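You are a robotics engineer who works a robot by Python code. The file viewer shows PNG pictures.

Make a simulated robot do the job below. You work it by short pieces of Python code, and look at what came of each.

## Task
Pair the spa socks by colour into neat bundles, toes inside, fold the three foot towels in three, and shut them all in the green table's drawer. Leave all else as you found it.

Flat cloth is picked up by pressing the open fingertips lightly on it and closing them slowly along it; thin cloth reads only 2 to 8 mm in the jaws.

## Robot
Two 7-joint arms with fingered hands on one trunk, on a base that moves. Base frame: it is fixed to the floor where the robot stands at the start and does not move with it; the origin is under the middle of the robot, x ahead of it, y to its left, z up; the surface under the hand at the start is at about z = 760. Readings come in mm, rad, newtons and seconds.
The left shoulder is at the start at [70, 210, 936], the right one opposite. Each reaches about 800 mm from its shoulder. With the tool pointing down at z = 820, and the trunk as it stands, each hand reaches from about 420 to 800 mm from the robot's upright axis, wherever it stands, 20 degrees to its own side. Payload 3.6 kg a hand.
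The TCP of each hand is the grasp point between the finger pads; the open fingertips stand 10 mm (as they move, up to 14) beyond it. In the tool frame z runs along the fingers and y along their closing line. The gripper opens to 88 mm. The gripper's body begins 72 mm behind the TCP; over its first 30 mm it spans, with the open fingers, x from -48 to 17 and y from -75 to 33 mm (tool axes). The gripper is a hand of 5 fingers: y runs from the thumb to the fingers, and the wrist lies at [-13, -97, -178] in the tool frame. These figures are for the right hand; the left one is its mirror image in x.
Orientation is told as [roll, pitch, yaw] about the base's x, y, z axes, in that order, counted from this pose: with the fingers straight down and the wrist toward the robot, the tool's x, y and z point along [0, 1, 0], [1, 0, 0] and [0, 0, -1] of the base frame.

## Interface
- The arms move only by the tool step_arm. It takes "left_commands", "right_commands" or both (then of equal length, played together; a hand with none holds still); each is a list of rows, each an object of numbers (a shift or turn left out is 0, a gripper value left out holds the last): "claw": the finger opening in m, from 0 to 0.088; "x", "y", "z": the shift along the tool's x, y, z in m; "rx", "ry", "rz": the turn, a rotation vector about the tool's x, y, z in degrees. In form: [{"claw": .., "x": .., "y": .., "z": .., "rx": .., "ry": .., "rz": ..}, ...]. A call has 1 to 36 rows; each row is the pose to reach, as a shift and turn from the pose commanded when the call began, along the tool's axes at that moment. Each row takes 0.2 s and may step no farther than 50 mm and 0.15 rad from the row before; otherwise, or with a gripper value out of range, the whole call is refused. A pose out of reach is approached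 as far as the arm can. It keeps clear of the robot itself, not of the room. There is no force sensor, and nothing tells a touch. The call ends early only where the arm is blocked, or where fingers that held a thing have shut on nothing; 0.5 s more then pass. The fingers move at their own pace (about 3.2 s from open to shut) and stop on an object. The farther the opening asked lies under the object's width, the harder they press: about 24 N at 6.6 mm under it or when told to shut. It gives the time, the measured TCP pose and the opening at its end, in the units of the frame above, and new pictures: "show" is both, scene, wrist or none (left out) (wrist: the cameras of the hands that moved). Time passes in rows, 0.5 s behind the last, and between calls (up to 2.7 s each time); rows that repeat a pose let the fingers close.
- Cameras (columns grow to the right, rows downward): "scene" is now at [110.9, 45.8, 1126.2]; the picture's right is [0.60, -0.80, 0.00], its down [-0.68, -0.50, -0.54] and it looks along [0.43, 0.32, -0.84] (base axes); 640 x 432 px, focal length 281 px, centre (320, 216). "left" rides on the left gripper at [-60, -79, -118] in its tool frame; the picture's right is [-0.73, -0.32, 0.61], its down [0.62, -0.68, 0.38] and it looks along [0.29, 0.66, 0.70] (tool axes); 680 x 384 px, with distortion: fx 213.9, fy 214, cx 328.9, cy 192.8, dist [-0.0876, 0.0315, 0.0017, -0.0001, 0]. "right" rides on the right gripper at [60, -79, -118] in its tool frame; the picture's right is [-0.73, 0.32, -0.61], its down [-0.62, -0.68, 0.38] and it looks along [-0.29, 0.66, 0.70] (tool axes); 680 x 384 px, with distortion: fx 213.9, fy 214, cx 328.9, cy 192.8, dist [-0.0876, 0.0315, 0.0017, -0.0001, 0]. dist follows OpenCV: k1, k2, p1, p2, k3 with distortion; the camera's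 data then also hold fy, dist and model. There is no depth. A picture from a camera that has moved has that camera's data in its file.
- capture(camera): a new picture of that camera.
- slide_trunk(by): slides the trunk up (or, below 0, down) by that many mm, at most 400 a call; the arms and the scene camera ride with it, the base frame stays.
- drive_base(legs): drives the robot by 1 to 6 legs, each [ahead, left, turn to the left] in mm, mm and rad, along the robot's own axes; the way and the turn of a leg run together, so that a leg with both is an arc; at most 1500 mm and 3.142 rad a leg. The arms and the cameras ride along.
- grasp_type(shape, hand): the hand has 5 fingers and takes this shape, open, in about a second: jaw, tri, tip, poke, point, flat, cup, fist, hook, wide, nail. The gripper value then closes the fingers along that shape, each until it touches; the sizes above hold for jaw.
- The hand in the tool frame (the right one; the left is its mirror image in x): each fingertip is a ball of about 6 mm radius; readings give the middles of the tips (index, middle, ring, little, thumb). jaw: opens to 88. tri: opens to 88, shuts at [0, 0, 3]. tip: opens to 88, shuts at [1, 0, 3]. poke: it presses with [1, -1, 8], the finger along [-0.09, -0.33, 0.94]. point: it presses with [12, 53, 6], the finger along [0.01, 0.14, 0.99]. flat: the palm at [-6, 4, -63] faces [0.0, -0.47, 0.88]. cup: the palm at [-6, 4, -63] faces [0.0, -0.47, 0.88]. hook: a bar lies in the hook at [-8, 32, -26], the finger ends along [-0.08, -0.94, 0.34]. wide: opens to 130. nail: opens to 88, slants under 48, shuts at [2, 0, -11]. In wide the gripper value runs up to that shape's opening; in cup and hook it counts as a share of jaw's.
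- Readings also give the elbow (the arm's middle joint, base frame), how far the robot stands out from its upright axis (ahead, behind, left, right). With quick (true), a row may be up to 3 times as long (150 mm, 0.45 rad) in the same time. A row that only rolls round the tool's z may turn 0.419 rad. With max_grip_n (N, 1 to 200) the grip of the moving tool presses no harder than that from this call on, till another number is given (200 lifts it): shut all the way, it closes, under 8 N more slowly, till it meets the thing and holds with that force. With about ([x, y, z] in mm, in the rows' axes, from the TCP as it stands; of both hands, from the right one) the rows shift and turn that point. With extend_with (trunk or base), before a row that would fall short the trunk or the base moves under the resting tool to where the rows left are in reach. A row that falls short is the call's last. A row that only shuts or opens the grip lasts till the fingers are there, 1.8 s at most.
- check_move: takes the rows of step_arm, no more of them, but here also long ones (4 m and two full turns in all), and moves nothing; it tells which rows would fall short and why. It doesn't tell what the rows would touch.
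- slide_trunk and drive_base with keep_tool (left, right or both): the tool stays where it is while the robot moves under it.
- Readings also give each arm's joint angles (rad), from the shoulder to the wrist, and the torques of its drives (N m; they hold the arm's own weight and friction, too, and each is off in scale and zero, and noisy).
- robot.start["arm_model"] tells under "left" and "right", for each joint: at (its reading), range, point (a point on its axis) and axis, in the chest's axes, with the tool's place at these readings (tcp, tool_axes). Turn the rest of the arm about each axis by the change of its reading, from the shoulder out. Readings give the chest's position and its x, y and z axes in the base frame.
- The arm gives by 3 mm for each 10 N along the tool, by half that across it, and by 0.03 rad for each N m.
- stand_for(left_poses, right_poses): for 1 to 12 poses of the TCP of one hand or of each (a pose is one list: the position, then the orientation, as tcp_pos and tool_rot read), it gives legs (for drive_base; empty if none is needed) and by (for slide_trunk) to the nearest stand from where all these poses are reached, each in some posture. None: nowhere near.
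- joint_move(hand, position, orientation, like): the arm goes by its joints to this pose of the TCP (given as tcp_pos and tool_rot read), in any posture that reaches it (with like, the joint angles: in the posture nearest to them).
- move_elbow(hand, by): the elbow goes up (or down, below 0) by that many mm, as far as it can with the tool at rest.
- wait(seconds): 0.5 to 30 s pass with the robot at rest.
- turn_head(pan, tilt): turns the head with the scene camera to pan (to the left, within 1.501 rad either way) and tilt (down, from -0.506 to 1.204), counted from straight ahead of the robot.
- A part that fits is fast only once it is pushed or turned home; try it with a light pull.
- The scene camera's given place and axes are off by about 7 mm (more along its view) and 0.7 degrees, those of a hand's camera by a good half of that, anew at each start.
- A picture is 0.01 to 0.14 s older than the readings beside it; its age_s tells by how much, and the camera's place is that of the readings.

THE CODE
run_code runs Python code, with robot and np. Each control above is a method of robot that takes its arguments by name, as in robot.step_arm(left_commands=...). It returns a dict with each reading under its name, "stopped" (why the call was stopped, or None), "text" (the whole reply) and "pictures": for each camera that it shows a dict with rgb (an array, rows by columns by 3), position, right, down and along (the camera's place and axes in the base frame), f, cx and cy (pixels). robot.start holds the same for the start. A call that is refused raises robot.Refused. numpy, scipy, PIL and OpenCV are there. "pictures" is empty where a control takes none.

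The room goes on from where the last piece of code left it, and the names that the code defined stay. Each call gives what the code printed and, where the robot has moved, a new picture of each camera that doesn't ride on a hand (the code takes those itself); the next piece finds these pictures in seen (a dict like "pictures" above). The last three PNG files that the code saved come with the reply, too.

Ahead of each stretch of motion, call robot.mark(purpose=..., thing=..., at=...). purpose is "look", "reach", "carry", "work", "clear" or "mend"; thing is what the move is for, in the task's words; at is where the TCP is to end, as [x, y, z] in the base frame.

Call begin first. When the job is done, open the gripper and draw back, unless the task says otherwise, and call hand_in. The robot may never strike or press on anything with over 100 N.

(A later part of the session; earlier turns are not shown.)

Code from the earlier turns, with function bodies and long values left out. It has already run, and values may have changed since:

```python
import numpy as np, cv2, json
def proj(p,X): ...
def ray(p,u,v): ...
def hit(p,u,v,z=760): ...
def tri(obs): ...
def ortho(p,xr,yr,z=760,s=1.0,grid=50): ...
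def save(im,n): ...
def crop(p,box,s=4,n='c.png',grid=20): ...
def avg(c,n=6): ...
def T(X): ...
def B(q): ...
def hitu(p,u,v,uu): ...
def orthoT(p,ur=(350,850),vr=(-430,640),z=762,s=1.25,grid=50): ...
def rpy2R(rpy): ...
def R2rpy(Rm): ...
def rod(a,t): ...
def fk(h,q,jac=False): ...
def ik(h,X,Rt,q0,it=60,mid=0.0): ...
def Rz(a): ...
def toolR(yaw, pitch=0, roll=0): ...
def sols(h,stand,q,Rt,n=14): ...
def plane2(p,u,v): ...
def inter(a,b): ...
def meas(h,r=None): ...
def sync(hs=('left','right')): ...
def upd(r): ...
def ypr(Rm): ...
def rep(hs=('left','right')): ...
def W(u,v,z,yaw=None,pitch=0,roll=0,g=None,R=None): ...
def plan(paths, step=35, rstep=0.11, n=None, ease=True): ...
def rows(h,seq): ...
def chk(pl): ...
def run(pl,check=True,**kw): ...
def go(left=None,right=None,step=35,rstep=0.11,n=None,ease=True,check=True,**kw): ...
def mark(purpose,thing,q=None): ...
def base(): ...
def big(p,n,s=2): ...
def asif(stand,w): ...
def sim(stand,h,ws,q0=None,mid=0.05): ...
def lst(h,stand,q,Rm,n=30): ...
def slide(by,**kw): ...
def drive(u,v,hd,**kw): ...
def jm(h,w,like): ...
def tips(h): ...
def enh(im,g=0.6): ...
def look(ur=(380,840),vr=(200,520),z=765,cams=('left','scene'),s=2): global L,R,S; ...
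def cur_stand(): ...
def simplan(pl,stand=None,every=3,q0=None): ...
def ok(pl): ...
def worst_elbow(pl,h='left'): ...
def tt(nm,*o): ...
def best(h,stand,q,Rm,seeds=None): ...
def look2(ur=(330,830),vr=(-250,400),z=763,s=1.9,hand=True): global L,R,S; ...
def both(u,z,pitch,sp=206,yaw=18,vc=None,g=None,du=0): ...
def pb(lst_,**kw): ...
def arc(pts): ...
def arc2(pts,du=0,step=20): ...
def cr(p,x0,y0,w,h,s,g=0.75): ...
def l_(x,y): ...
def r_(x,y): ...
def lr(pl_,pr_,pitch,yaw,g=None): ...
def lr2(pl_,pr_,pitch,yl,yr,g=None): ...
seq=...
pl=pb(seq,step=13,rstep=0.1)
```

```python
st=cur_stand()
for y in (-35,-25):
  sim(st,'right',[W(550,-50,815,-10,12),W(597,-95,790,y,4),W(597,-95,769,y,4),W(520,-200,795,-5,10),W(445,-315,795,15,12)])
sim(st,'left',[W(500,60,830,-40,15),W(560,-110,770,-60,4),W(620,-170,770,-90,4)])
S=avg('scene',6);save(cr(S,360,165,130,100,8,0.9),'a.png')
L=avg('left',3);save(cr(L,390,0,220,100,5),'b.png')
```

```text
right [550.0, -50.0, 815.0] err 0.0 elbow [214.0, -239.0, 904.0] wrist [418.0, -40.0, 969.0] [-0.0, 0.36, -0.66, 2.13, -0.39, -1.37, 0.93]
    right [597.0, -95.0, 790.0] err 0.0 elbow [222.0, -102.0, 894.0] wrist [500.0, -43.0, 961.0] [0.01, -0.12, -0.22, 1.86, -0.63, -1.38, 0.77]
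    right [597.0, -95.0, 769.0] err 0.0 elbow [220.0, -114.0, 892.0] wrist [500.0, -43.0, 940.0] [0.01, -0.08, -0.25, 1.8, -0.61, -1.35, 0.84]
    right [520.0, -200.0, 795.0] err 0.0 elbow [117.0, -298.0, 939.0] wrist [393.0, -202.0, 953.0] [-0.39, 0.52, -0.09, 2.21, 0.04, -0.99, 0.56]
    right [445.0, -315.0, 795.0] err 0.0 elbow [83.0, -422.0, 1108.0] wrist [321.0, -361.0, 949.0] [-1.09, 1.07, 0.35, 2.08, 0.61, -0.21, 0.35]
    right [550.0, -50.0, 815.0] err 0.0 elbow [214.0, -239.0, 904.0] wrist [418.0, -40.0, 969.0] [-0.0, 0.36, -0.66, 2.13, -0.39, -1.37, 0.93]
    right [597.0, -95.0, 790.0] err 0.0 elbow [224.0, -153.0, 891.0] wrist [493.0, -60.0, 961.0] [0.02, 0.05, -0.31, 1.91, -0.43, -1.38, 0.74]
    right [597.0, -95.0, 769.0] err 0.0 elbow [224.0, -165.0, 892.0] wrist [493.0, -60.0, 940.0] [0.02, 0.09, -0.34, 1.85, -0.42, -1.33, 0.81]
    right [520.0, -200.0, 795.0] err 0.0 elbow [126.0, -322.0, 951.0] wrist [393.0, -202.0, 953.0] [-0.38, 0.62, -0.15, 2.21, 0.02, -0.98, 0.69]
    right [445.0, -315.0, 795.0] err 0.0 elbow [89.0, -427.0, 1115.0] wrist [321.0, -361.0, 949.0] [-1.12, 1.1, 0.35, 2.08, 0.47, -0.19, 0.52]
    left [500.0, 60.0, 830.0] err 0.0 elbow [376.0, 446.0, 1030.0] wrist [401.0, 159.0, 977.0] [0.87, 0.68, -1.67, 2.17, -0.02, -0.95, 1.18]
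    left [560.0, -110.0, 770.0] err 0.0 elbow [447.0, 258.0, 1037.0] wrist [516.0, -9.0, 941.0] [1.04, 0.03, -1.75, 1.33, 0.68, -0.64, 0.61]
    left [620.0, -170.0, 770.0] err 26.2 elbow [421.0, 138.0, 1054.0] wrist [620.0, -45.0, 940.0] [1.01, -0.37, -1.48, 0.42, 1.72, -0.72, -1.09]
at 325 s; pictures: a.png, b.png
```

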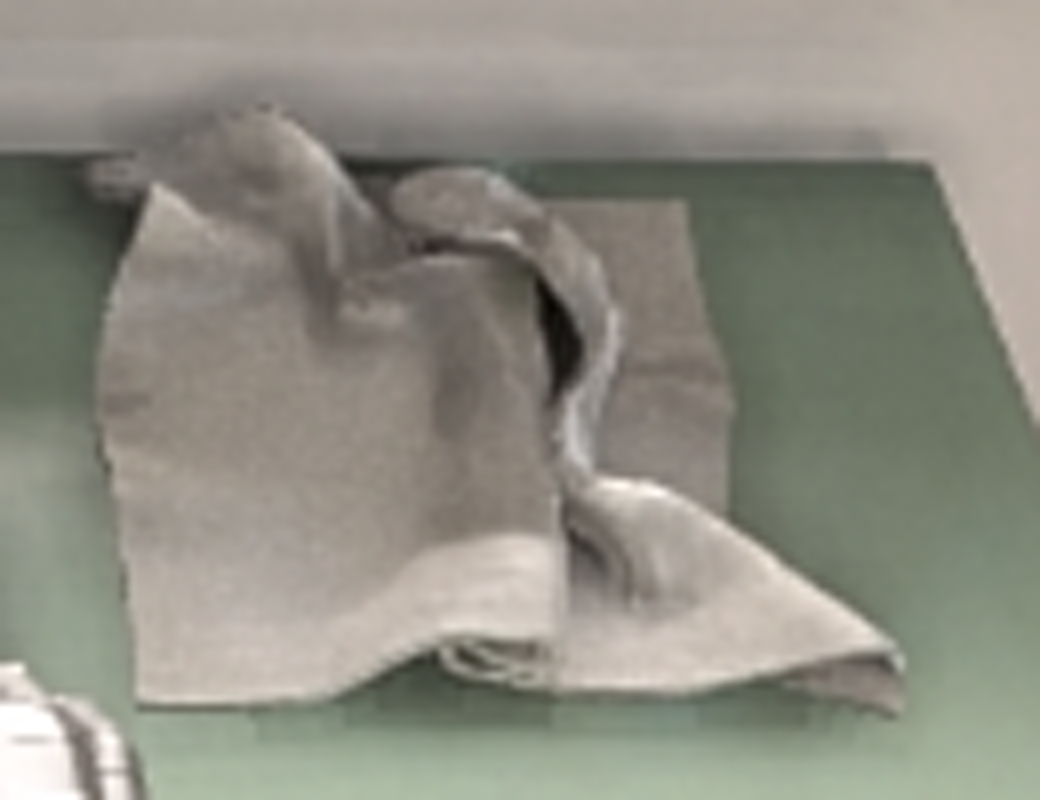

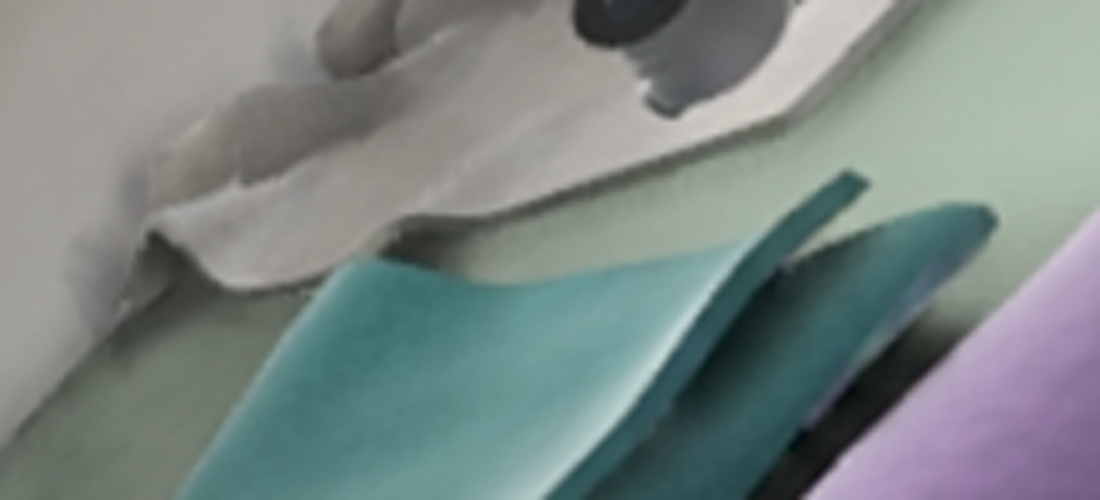

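```python
for y in (-28,-22,-15):
    pl=plan({'right':[W(550,-62,818,-5,10,g=0.036),W(597,-97,788,y,2)]},step=24)
    t=chk(pl);print(y,t[:150])
    if ok(pl) and ok(plan({'right':[W(550,-62,818,-5,10,g=0.036),W(597,-97,788,y,2),W(597,-97,768.5,y,2)]},step=24)): break
YG=y
mark('reach','grey foot towel',(597,-97,788))
run(pl);rep(['right']);print(tips('right'))
R=avg('right',3);save(cv2.resize(enh(R['rgb'],0.8),None,fx=1.6,fy=1.6),'b.png')
save(enh(orthoT(R,(520,760),(-260,20),762,3.2,grid=20),0.9),'a.png')
```

```text
-28 every row is in reach
t 327.3 base [118.4, 63.7, 1197.4] 0.7
  right [596.1, -97.0, 788.0] [-27.8, 1.7, 0.1] err [-0.9, -0.0, -0.0] grip 35.5 elbow [226.2, -141.4, 891.0]
     q [0.021, 0.002, -0.278, 1.899, -0.449, -1.412, 0.728] tau [5.85, -1.99, -0.91, 4.63, -0.58, 0.43, 0.06]
[[ 620.8 -103.   785.3]
 [ 613.  -116.2  785.1]
 [ 606.7 -128.4  788.4]
 [ 601.6 -140.5  798.5]
 [ 574.6  -86.   785.3]]
at 327 s; pictures: scene, b.png, a.png
```

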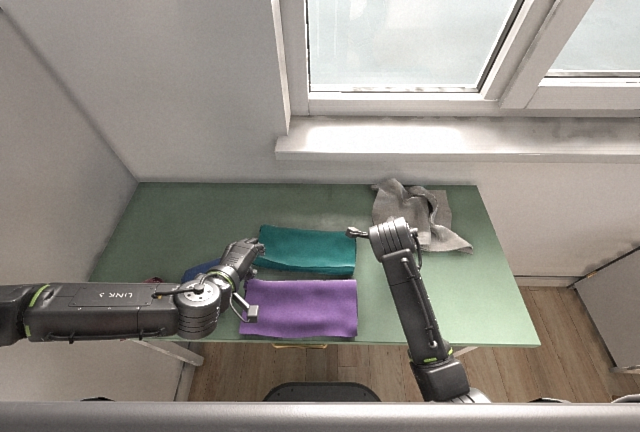

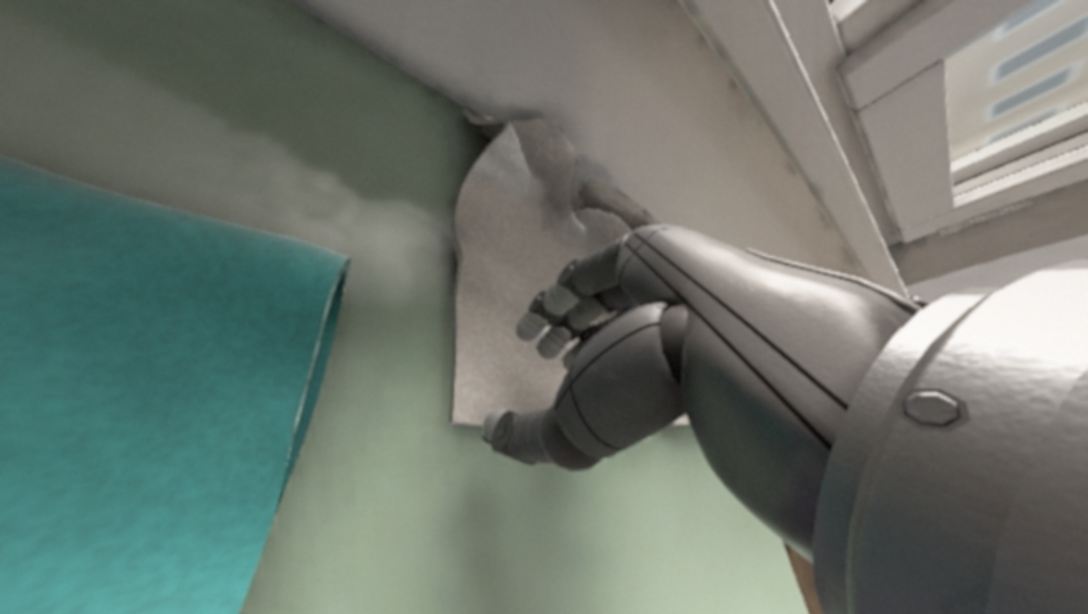

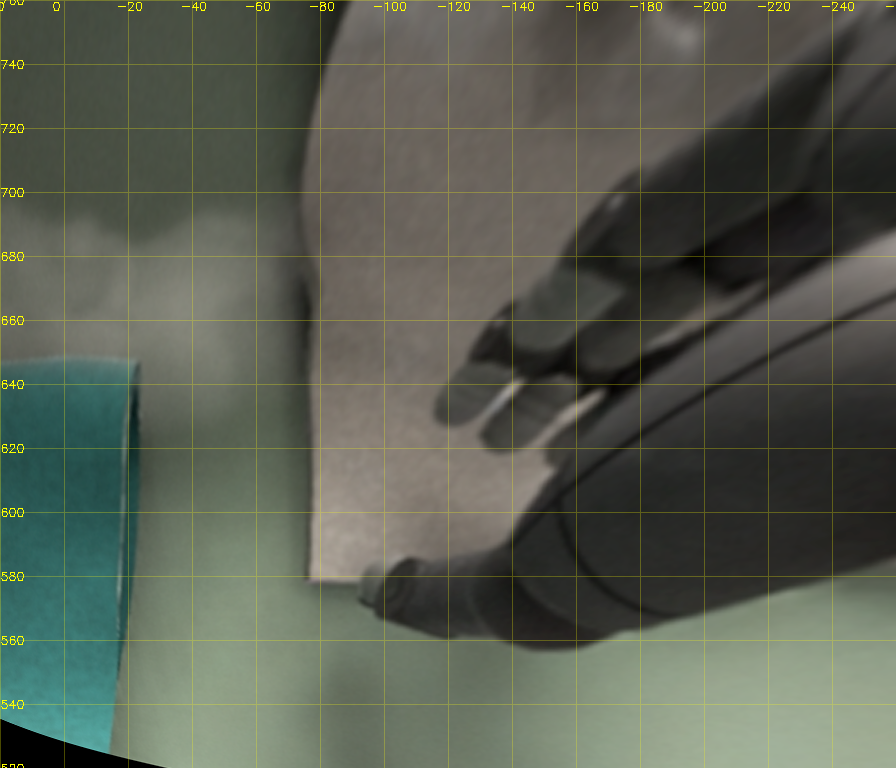

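```python
mark('work','grey foot towel',(595,-97,769))
go(right=[W(595,-97,768.8,-27,2.5)],step=12)
rep(['right']);print(tips('right'))
go(right=[W(595,-97,769,-27,2.5,g=0)],n=10,ease=False)
rep(['right']);print(tips('right'))
R=avg('right',3);save(cv2.resize(enh(R['rgb'],0.8),None,fx=1.6,fy=1.6),'b.png')
```

```text
t 328.4 base [118.5, 63.6, 1197.6] 0.7
  right [594.6, -96.7, 770.9] [-27.2, 2.5, 0.3] err [-0.4, 0.3, 2.1] grip 35.9 elbow [218.8, -143.9, 891.0]
     q [-0.002, 0.01, -0.281, 1.861, -0.456, -1.342, 0.754] tau [4.24, -0.79, -0.72, 3.0, -0.08, -0.14, 0.01]
[[ 619.4 -102.4  768.5]
 [ 611.8 -115.7  768.3]
 [ 605.6 -128.   771.5]
 [ 600.4 -140.1  781.6]
 [ 573.   -85.9  767.8]]
t 331.2 base [118.4, 63.7, 1197.4] 0.7
  right [594.7, -96.9, 770.8] [-27.3, 2.5, 0.3] err [-0.3, 0.1, 1.8] grip 10.4 elbow [218.8, -143.9, 891.0]
     q [-0.002, 0.01, -0.281, 1.861, -0.456, -1.342, 0.754] tau [4.15, -1.23, -0.83, 3.25, 0.09, -0.03, -0.04]
[[ 608.3  -94.1  768.3]
 [ 600.9 -110.5  769.9]
 [ 590.2 -120.5  769.9]
 [ 585.2 -132.8  781.2]
 [ 593.4  -93.2  771.8]]
at 331 s; pictures: scene, b.png
```

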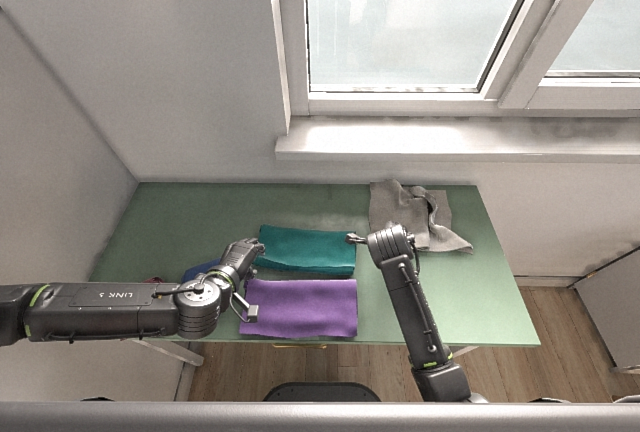

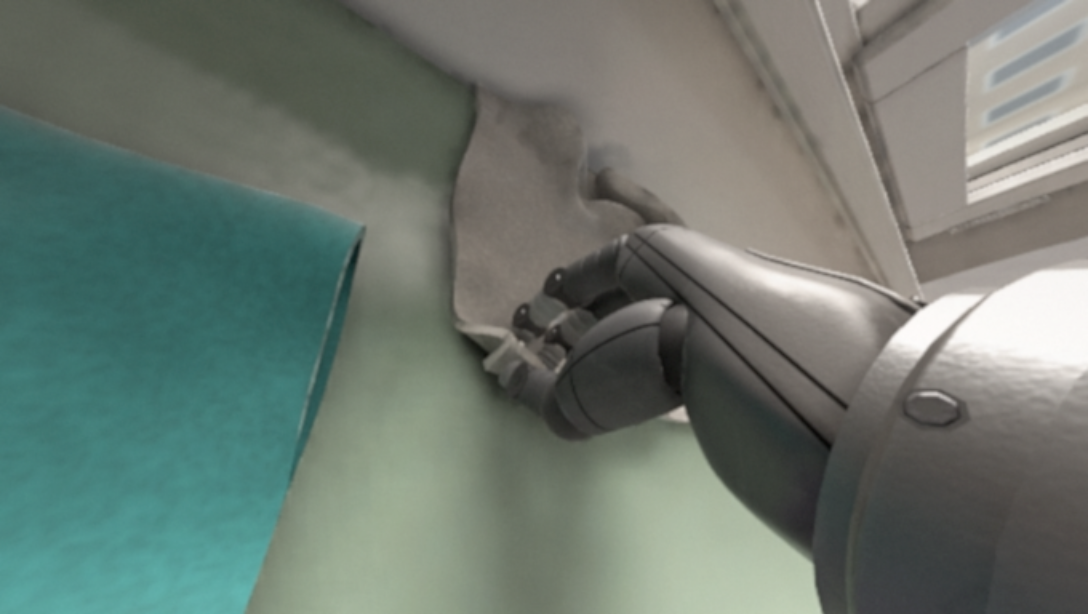

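```python
mark('work','grey foot towel',(450,-335,802))
go(right=[W(570,-103,802,2,12)],step=20,rstep=0.12)
rep(['right'])
r=drive(0,-168,0);print(r['stopped']);rep()
look2((350,830),(-450,50),763,2.1)
```

```text
t 333.1 base [118.4, 63.7, 1197.5] 0.7
  right [569.5, -103.2, 802.2] [2.0, 11.8, 0.0] err [-0.5, -0.2, 0.2] grip 7.0 elbow [178.6, -247.3, 906.0]
     q [-0.14, 0.358, -0.335, 2.112, -0.086, -1.073, 0.499] tau [3.9, 3.87, 1.24, 5.06, -0.37, 0.56, 0.06]
None
t 335.4 base [-1.4, -173.1, 1197.5] -0.1
  left [404.8, -29.0, 818.5] [-14.6, 20.1, 0.1] err [0.0, 0.0, 0.0] grip 31.1 elbow [206.5, 283.5, 1072.0]
     q [0.862, 1.018, -1.801, 2.25, -0.382, -1.073, 1.677] tau [6.78, 4.25, 3.65, 3.38, -0.46, 0.02, 0.01]
  right [446.0, -341.3, 802.3] [1.3, 11.8, 0.1] err [0.0, 0.0, 0.0] grip 7.0 elbow [53.7, -481.0, 906.0]
     q [-0.141, 0.358, -0.335, 2.114, -0.086, -1.073, 0.499] tau [4.71, 3.67, 1.09, 4.61, -0.32, 0.51, 0.0]
at 335 s; pictures: scene, a.png, b.png
```

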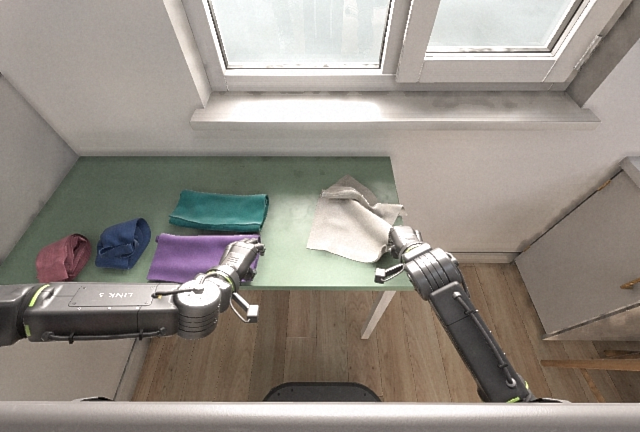

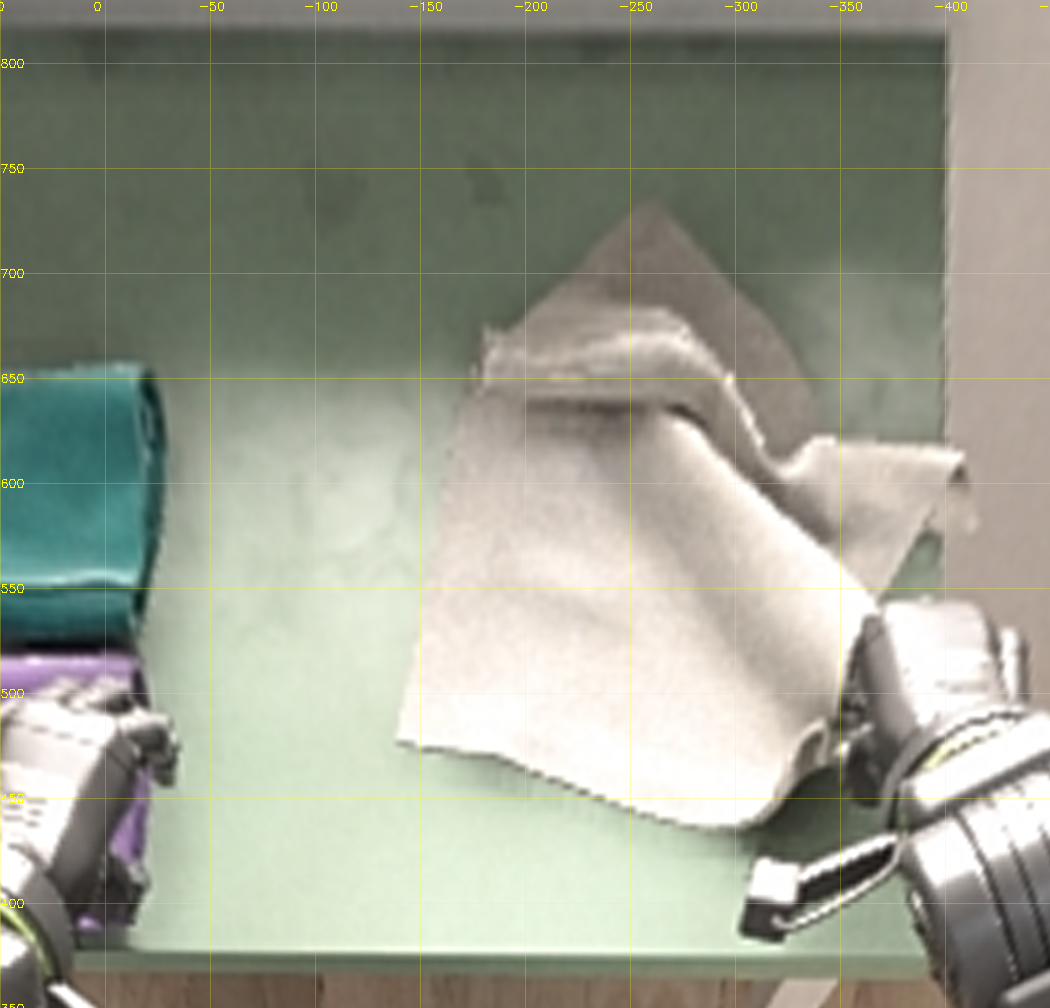

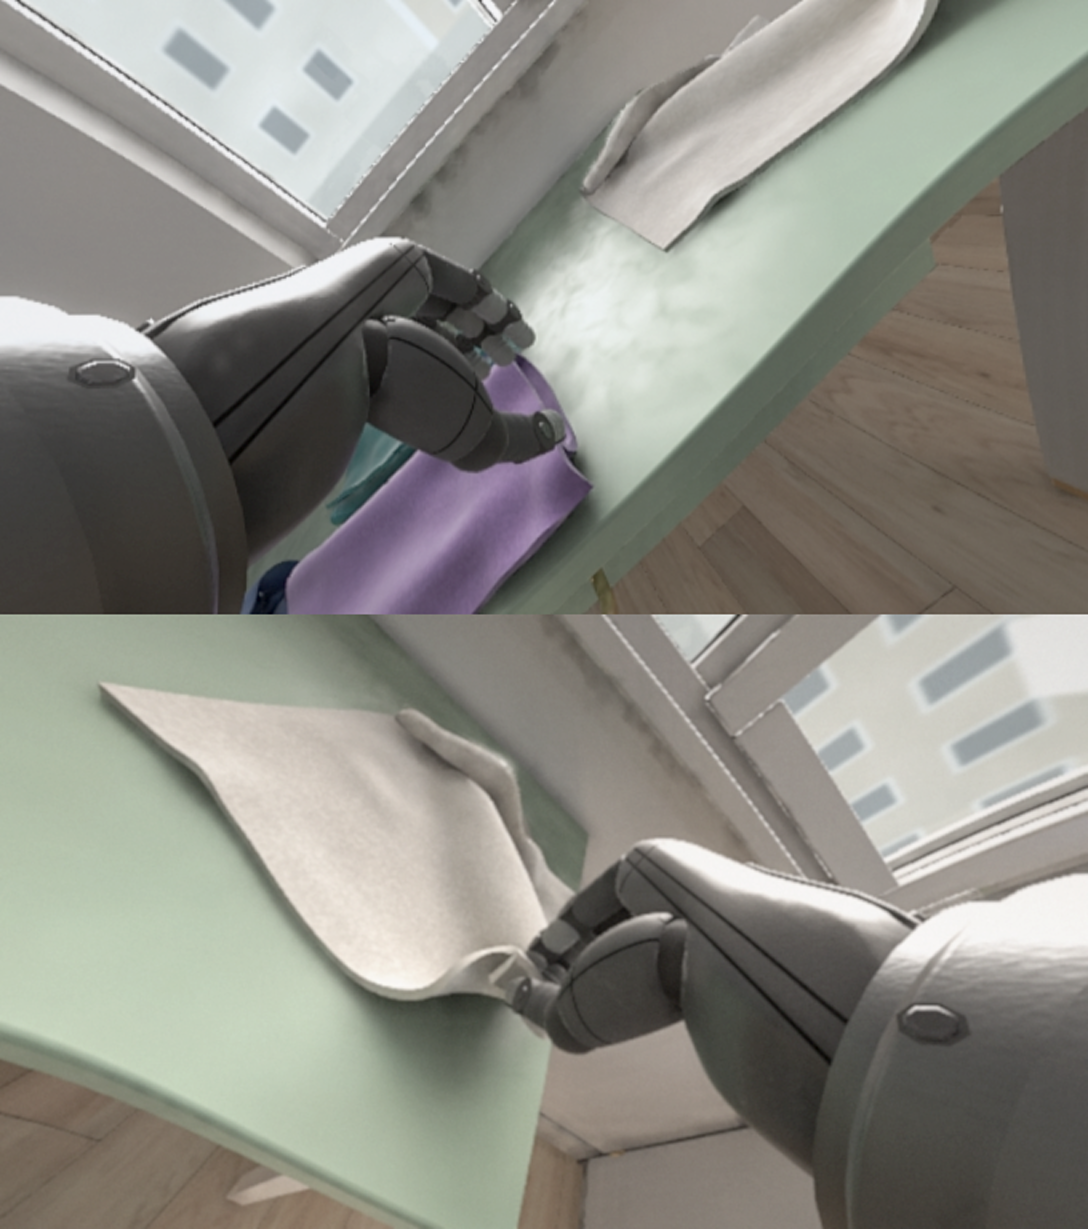

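```python
print(T(hit(*l_(667,249),762)),T(hit(*r_(100,684),762)))
print(T(hit(*l_(700,215),762)),T(hit(*r_(140,722),762)))
save(np.hstack([enh(orthoT(L,(420,560),(-280,-80),762,3,grid=20),1.0),enh(orthoT(R,(420,560),(-280,-80),762,3,grid=20),1.0)]),'a.png')
```

```text
[ 471.4 -139.2  762. ] [ 471.7 -129.1  762. ]
[ 470.  -171.1  762. ] [ 467.8 -146.7  762. ]
at 335 s; pictures: a.png
```

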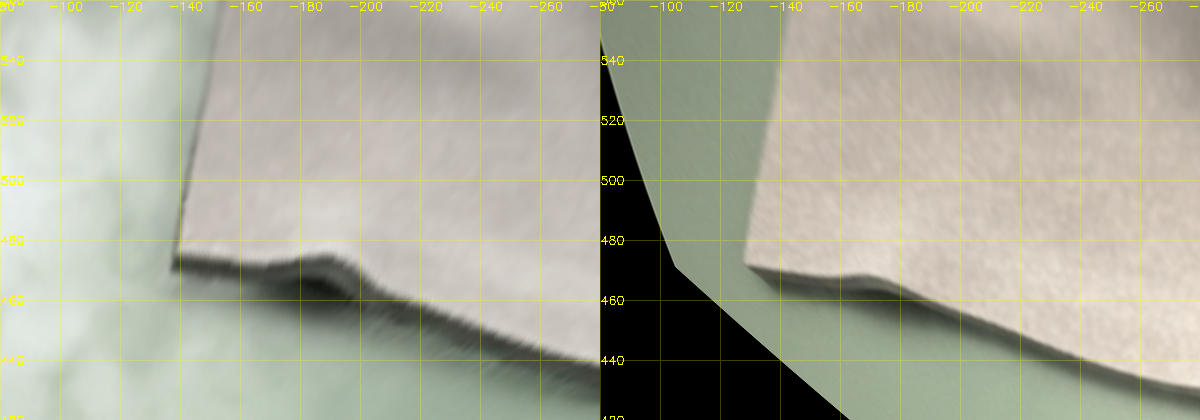

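```python
pl=plan({'left':[W(450,-100,810,-12,10,g=0.036),W(484.5,-156,782,-10,2.5),W(484.5,-156,768.8,-10,2.5)]},step=22)
print(chk(pl))
mark('reach','grey foot towel',(484.5,-156,769))
run(pl);rep(['left']);print(tips('left'))
L=avg('left',2);save(cv2.resize(enh(L['rgb'],0.9),None,fx=1.6,fy=1.6),'a.png')
```

```text
every row is in reach
t 338.0 base [-1.4, -173.1, 1197.6] -0.1
  left [485.0, -156.1, 771.2] [-10.2, 2.9, 0.1] err [0.5, -0.1, 2.4] grip 35.5 elbow [308.6, 143.1, 1036.0]
     q [0.99, 0.447, -1.695, 1.723, 0.251, -1.145, 1.471] tau [8.22, 1.0, 3.09, 1.9, 0.17, 0.01, -0.01]
[[ 507.7 -165.4  769. ]
 [ 510.2 -151.3  768.8]
 [ 512.3 -138.2  772.8]
 [ 516.3 -125.7  782.1]
 [ 461.2 -151.8  768.2]]
at 338 s; pictures: scene, a.png
```

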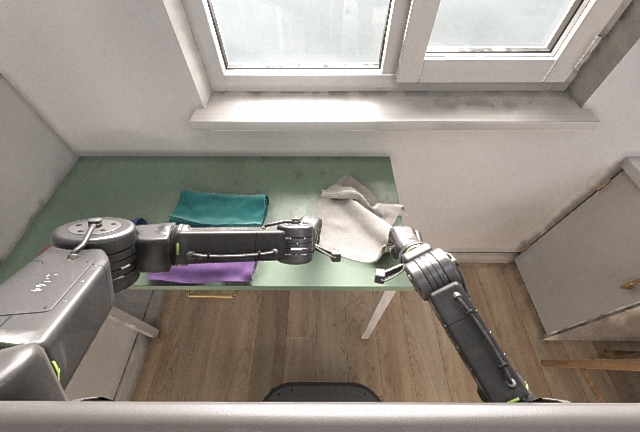

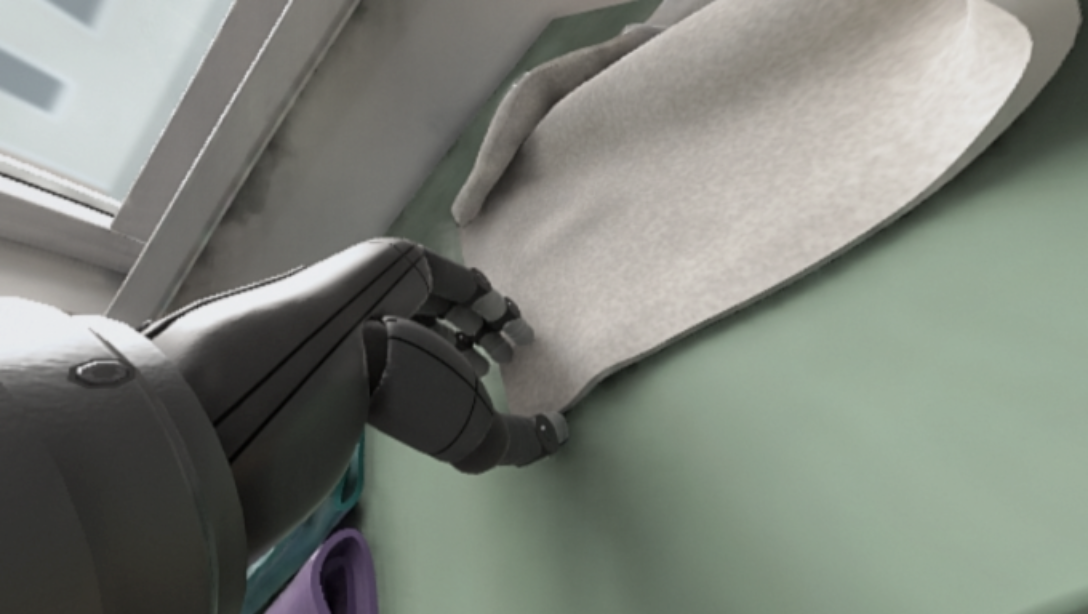

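```python
mark('work','grey foot towel',(484.5,-156,769))
go(left=[W(484.5,-156,769.3,-10,2.5,g=0)],n=10,ease=False)
VC=-225
pl=pb([lr2((482,-148,810),(458,-337,825),14,-14,10),both(490,900,26,sp=202,yaw=16)],step=26)
print(chk(pl))
mark('work','grey foot towel',(490,-124,900))
run(pl);rep()
look2((350,830),(-450,50),763,2.1)
```

```text
every row is in reach
t 343.1 base [-1.4, -173.1, 1197.7] -0.1
  left [489.9, -124.1, 899.6] [-15.8, 25.8, 0.1] err [-0.1, -0.1, -0.4] grip 4.4 elbow [286.5, 216.0, 1072.0]
     q [1.056, 0.717, -1.662, 2.15, -0.108, -1.199, 1.529] tau [9.44, 1.65, 4.86, 2.48, -0.67, -0.12, 0.0]
  right [489.8, -325.9, 900.1] [15.9, 25.8, -0.1] err [-0.2, 0.1, 0.1] grip 4.8 elbow [94.6, -524.7, 926.0]
     q [-0.002, 0.511, -0.321, 2.215, 0.18, -0.934, 0.36] tau [5.71, 6.29, 2.61, 4.38, -0.4, 0.55, -0.01]
at 343 s; pictures: scene, a.png, b.png
```

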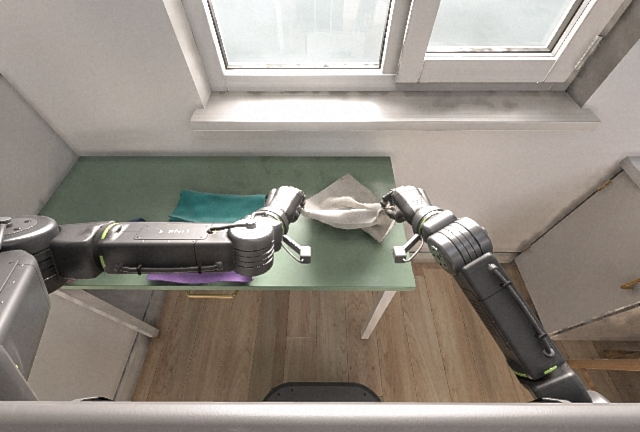

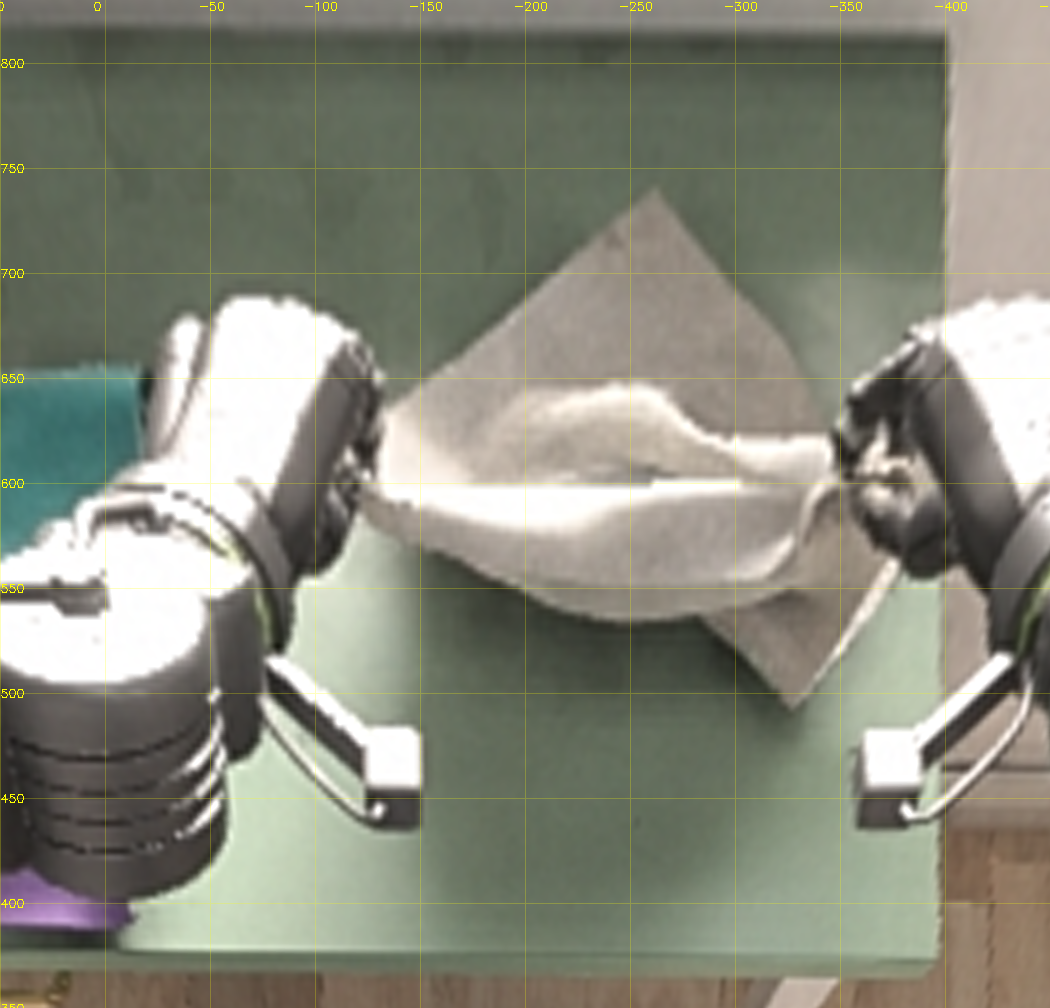

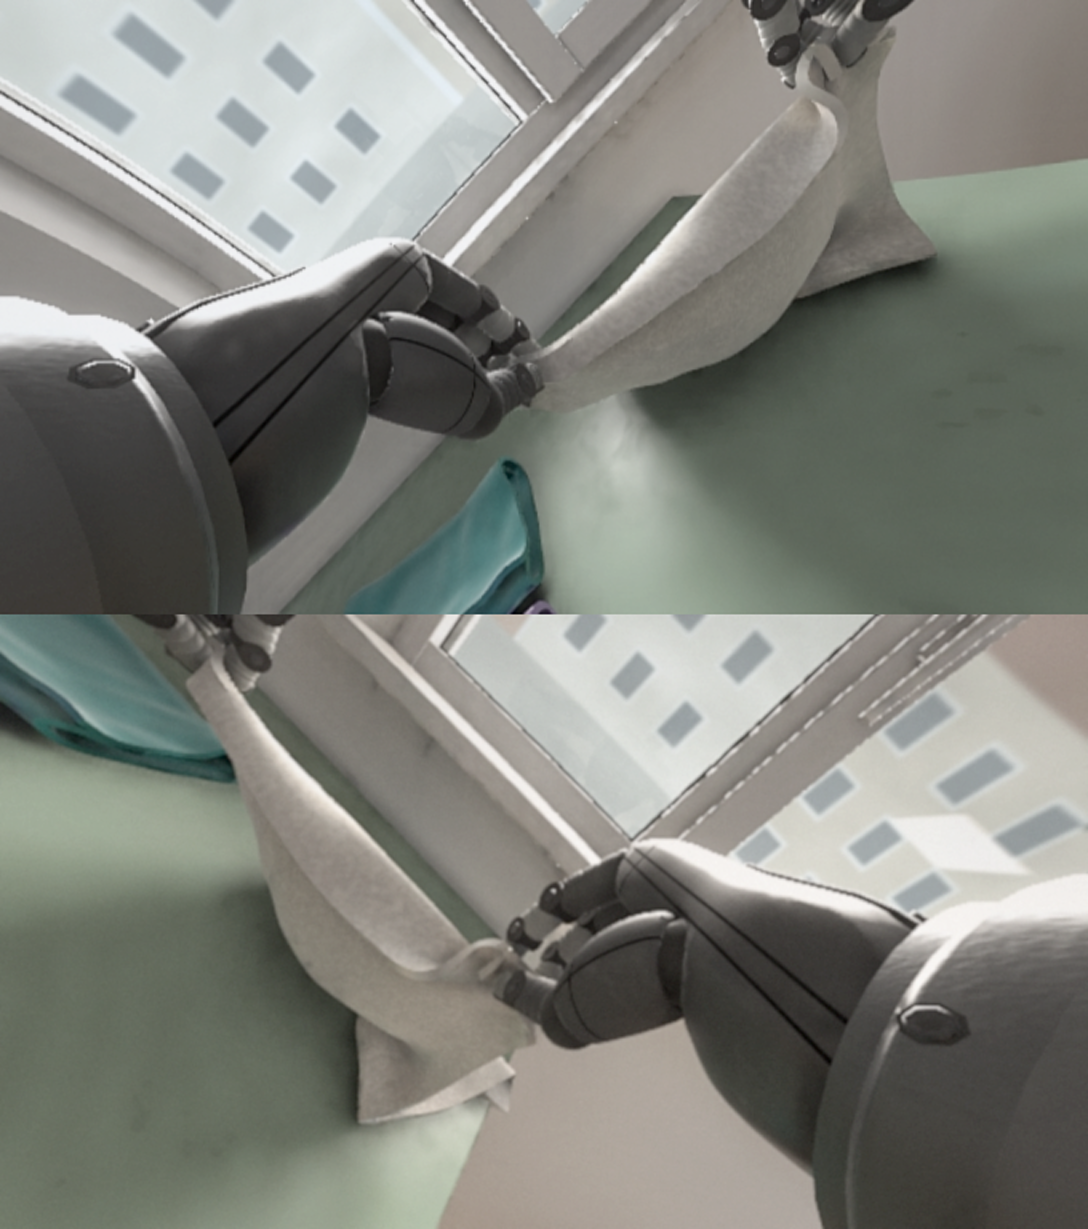

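```python
VC=-218
pl=pb([both(560,1020,40,sp=200,yaw=14),both(645,1130,50,sp=200,yaw=14)],step=30)
print(chk(pl));simplan(pl,every=5)
mark('work','grey foot towel',(645,-118,1130))
run(pl);rep()
look2((350,830),(-450,50),763,2.1);big(S,'c.png')
```

```text
every row is in reach
    left [494.0, -123.0, 908.0] [-16.0, 27.0, 0.0] e0 elb [285.0, 217.0, 1077.0] wr [337.0, -66.0, 1023.0] [1.07, 0.73, -1.65, 2.15, -0.11, -1.18, 1.53]
    left [560.0, -118.0, 1020.0] [-14.0, 40.0, 0.0] e0 elb [300.0, 220.0, 1114.0] wr [380.0, -60.0, 1094.0] [1.22, 0.74, -1.54, 2.12, -0.1, -1.14, 1.51]
    left [639.0, -118.0, 1123.0] [-14.0, 49.0, -0.0] e0 elb [321.0, 205.0, 1153.0] wr [450.0, -58.0, 1165.0] [1.38, 0.68, -1.44, 1.9, -0.02, -0.98, 1.46]
    left [645.0, -118.0, 1130.0] [-14.0, 50.0, 0.0] e0 elb [323.0, 203.0, 1156.0] wr [455.0, -58.0, 1170.0] [1.39, 0.67, -1.44, 1.88, -0.02, -0.96, 1.46]
    right [494.0, -325.0, 908.0] [16.0, 27.0, -0.0] e0 elb [100.0, -524.0, 925.0] wr [337.0, -383.0, 1023.0] [0.02, 0.5, -0.32, 2.21, 0.18, -0.93, 0.36]
    right [560.0, -318.0, 1020.0] [14.0, 40.0, -0.0] e0 elb [172.0, -503.0, 933.0] wr [380.0, -376.0, 1094.0] [0.28, 0.43, -0.3, 2.17, 0.17, -0.96, 0.36]
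    right [639.0, -318.0, 1123.0] [14.0, 49.0, -0.0] e0 elb [255.0, -487.0, 976.0] wr [450.0, -378.0, 1165.0] [0.61, 0.37, -0.31, 1.95, 0.25, -0.9, 0.31]
    right [645.0, -318.0, 1130.0] [14.0, 50.0, 0.0] e0 elb [260.0, -485.0, 980.0] wr [455.0, -378.0, 1170.0] [0.63, 0.36, -0.31, 1.93, 0.25, -0.89, 0.31]
t 346.2 base [-1.4, -173.1, 1198.0] -0.1
  left [645.4, -117.8, 1129.9] [-14.1, 50.1, 0.2] err [0.4, 0.2, -0.1] grip 4.4 elbow [324.3, 205.6, 1159.0]
     q [1.405, 0.674, -1.454, 1.901, -0.024, -0.981, 1.47] tau [11.85, 1.0, 6.13, 0.92, -0.65, 0.12, 0.07]
  right [645.1, -317.5, 1129.9] [13.9, 49.9, -0.1] err [0.1, 0.5, -0.1] grip 4.4 elbow [259.7, -483.6, 979.0]
     q [0.623, 0.361, -0.305, 1.946, 0.246, -0.904, 0.309] tau [9.71, 2.6, 2.66, 3.79, -0.41, 0.79, 0.05]
at 347 s; pictures: scene, a.png, b.png, c.png
```

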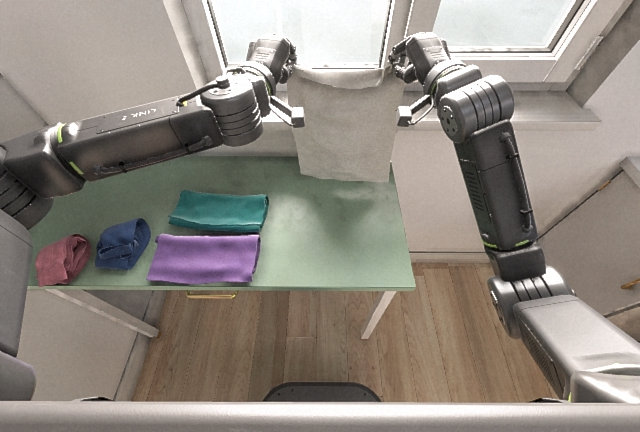

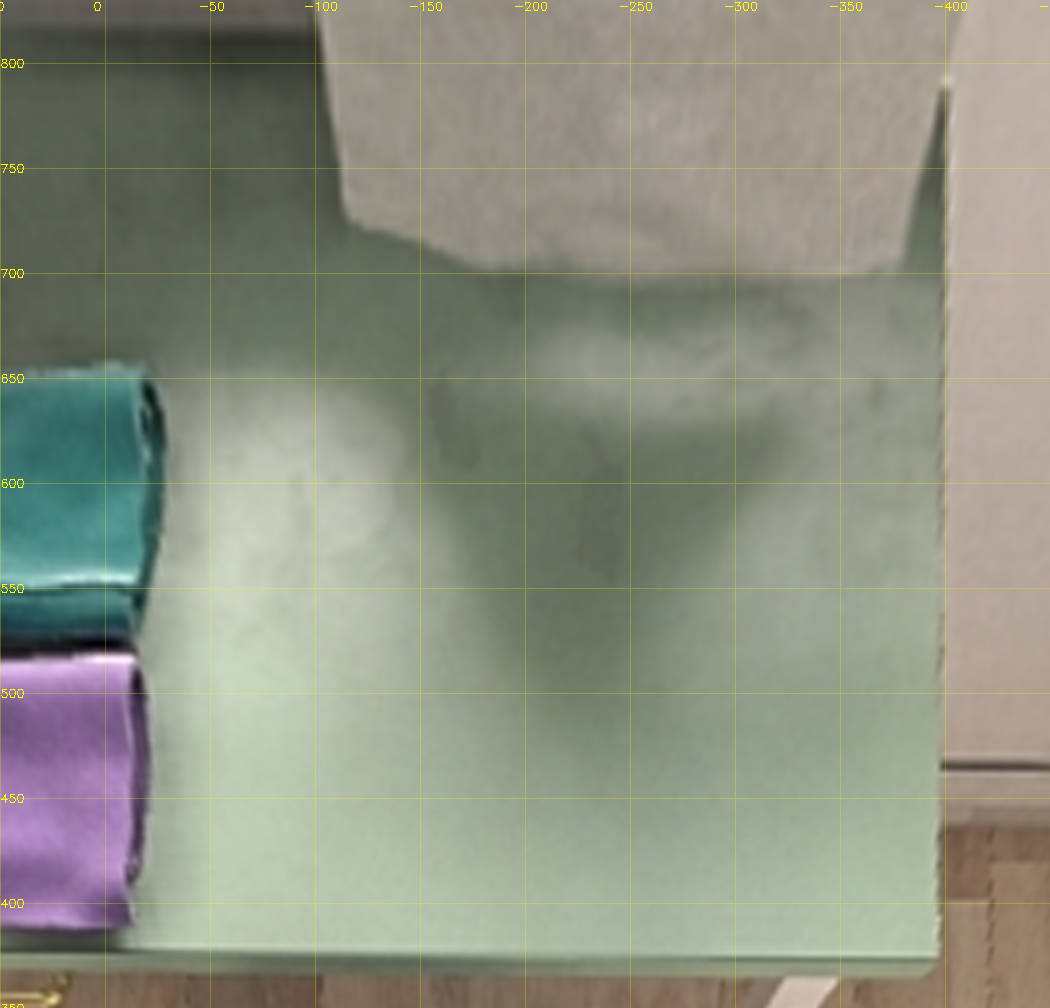

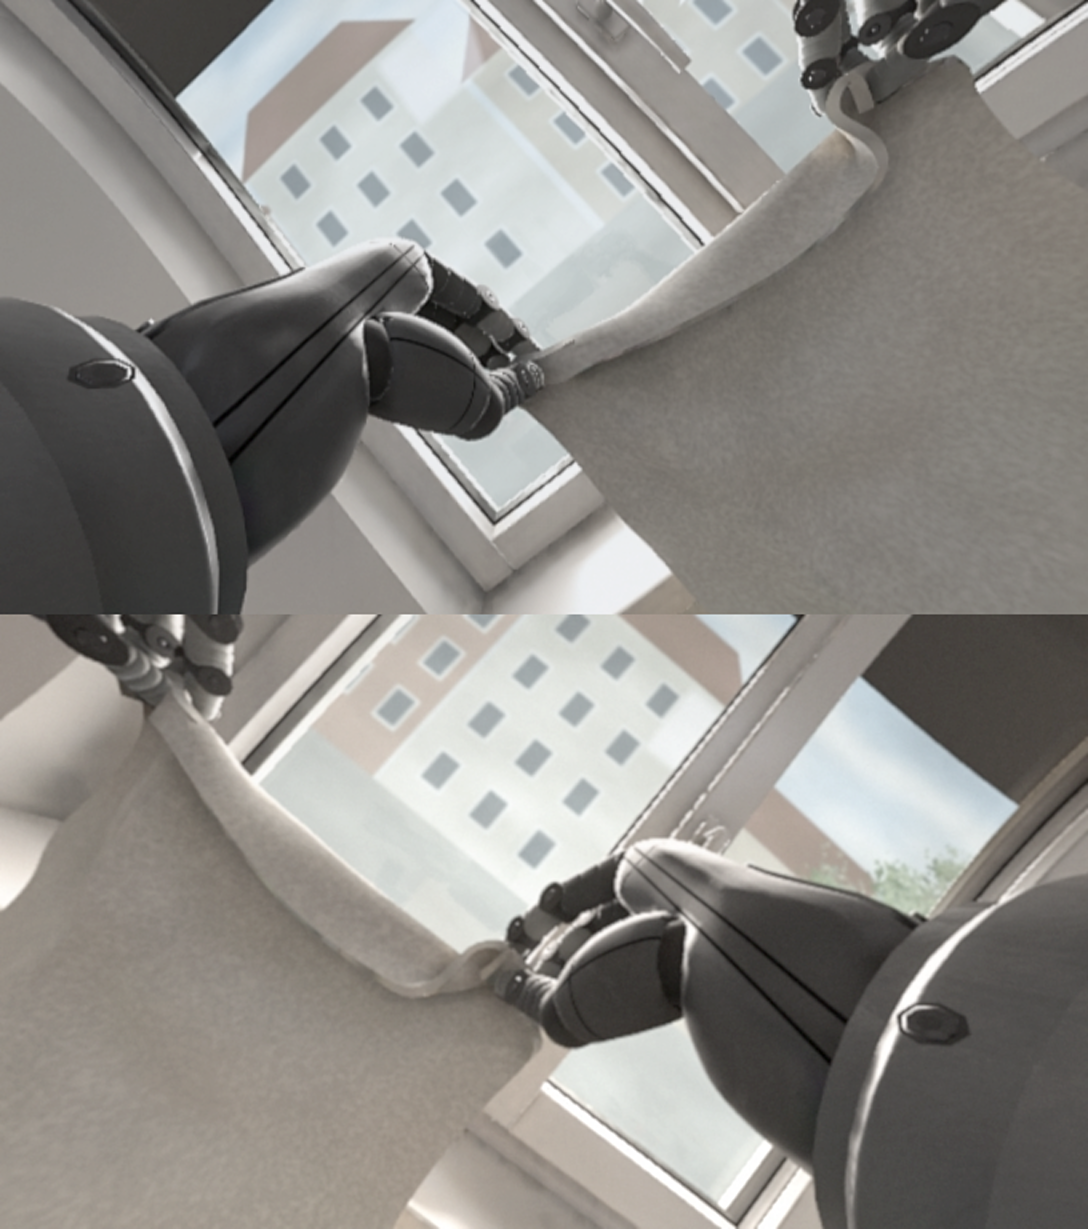

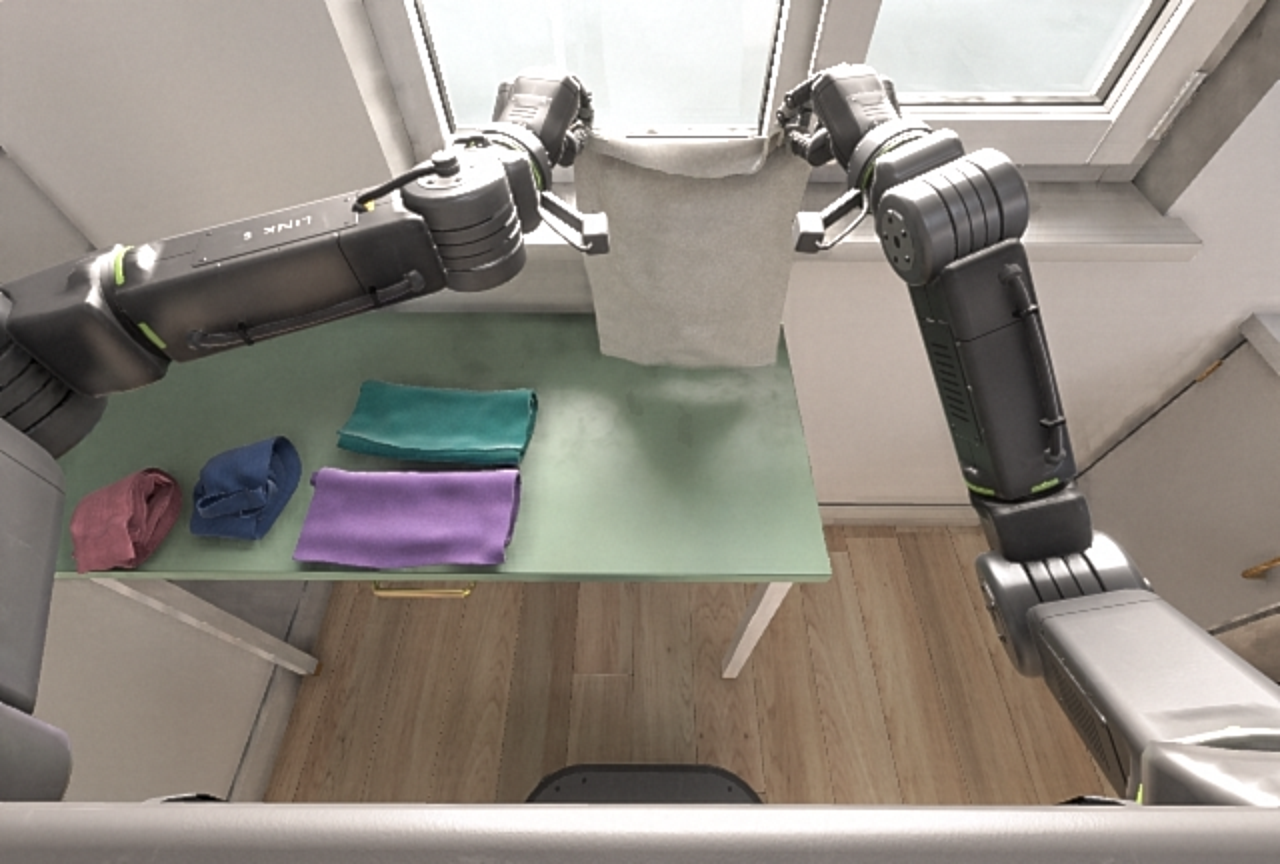

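```python
VC=-205
seq=[both(650,1082,46,sp=200,yaw=14),both(642,1063,44,sp=200,yaw=14),both(605,1035,40,sp=200,yaw=14),both(520,950,26,sp=200,yaw=14),both(420,850,6,sp=200,yaw=14)]
pl=pb(seq,step=26)
pl2=pb(seq+[both(440,835,-10,sp=200,yaw=10),both(470,788,-30,sp=200,yaw=4)],step=26)
print(chk(pl),'|',chk(pl2));simplan({'right':pl2['right']},every=3)
```

```text
every row is in reach | every row is in reach
    right [647.0, -314.0, 1121.0] [14.0, 49.0, -0.0] e0 elb [259.0, -481.0, 977.0] wr [457.0, -374.0, 1164.0] [0.62, 0.35, -0.32, 1.92, 0.24, -0.89, 0.31]
    right [638.0, -305.0, 1058.0] [14.0, 43.0, -0.0] e0 elb [238.0, -478.0, 959.0] wr [454.0, -364.0, 1121.0] [0.53, 0.34, -0.35, 1.9, 0.2, -0.88, 0.31]
    right [578.0, -305.0, 1010.0] [14.0, 36.0, -0.0] e0 elb [196.0, -490.0, 938.0] wr [404.0, -361.0, 1098.0] [0.36, 0.38, -0.35, 2.08, 0.18, -1.02, 0.35]
    right [526.0, -305.0, 956.0] [14.0, 27.0, 0.0] e0 elb [156.0, -499.0, 926.0] wr [367.0, -358.0, 1071.0] [0.22, 0.42, -0.37, 2.19, 0.16, -1.12, 0.37]
    right [461.0, -305.0, 896.0] [14.0, 16.0, -0.0] e0 elb [108.0, -508.0, 918.0] wr [325.0, -352.0, 1039.0] [0.05, 0.45, -0.4, 2.27, 0.13, -1.22, 0.4]
    right [420.0, -305.0, 850.0] [14.0, 6.0, 0.0] e0 elb [91.0, -508.0, 916.0] wr [312.0, -345.0, 1017.0] [-0.01, 0.45, -0.44, 2.26, 0.15, -1.32, 0.41]
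    right [443.0, -305.0, 832.0] [10.0, -12.0, 0.0] e0 elb [233.0, -576.0, 1021.0] wr [387.0, -327.0, 1026.0] [0.7, 0.75, -1.12, 2.02, 0.59, -1.38, 0.95]
    right [467.0, -305.0, 794.0] [5.0, -28.0, 0.0] e0 elb [279.0, -540.0, 1037.0] wr [466.0, -318.0, 997.0] [0.89, 0.62, -1.28, 1.64, 0.9, -1.38, 0.89]
    right [470.0, -305.0, 788.0] [4.0, -30.0, -0.0] e0 elb [284.0, -533.0, 1037.0] wr [476.0, -317.0, 990.0] [0.9, 0.59, -1.29, 1.57, 0.93, -1.38, 0.87]
at 349 s; pictures: scene
```

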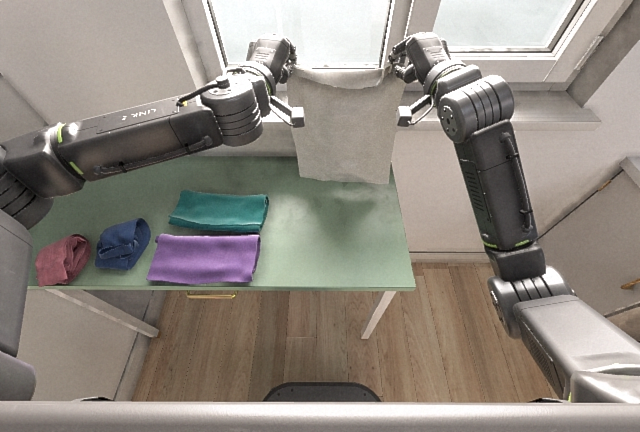

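```python
mark('work','grey foot towel',(420,-105,850))
run(pl);rep()
look2((350,750),(-430,30),762,2.4)
```

```text
t 352.9 base [-1.4, -173.1, 1197.8] -0.1
  left [420.2, -105.1, 849.8] [-13.9, 6.0, 0.0] err [0.2, -0.1, -0.2] grip 4.4 elbow [282.0, 221.0, 1072.0]
     q [1.051, 0.735, -1.705, 2.222, 0.209, -1.3, 1.475] tau [9.13, 1.71, 4.63, 2.32, -0.47, -0.17, -0.03]
  right [420.2, -304.9, 849.8] [14.0, 6.0, 0.2] err [0.2, 0.1, -0.2] grip 0.7 elbow [90.2, -511.2, 919.0]
     q [-0.014, 0.469, -0.438, 2.274, 0.154, -1.316, 0.419] tau [5.1, 4.2, 1.99, 3.98, -0.8, 0.31, -0.01]
at 353 s; pictures: scene, a.png, b.png
```

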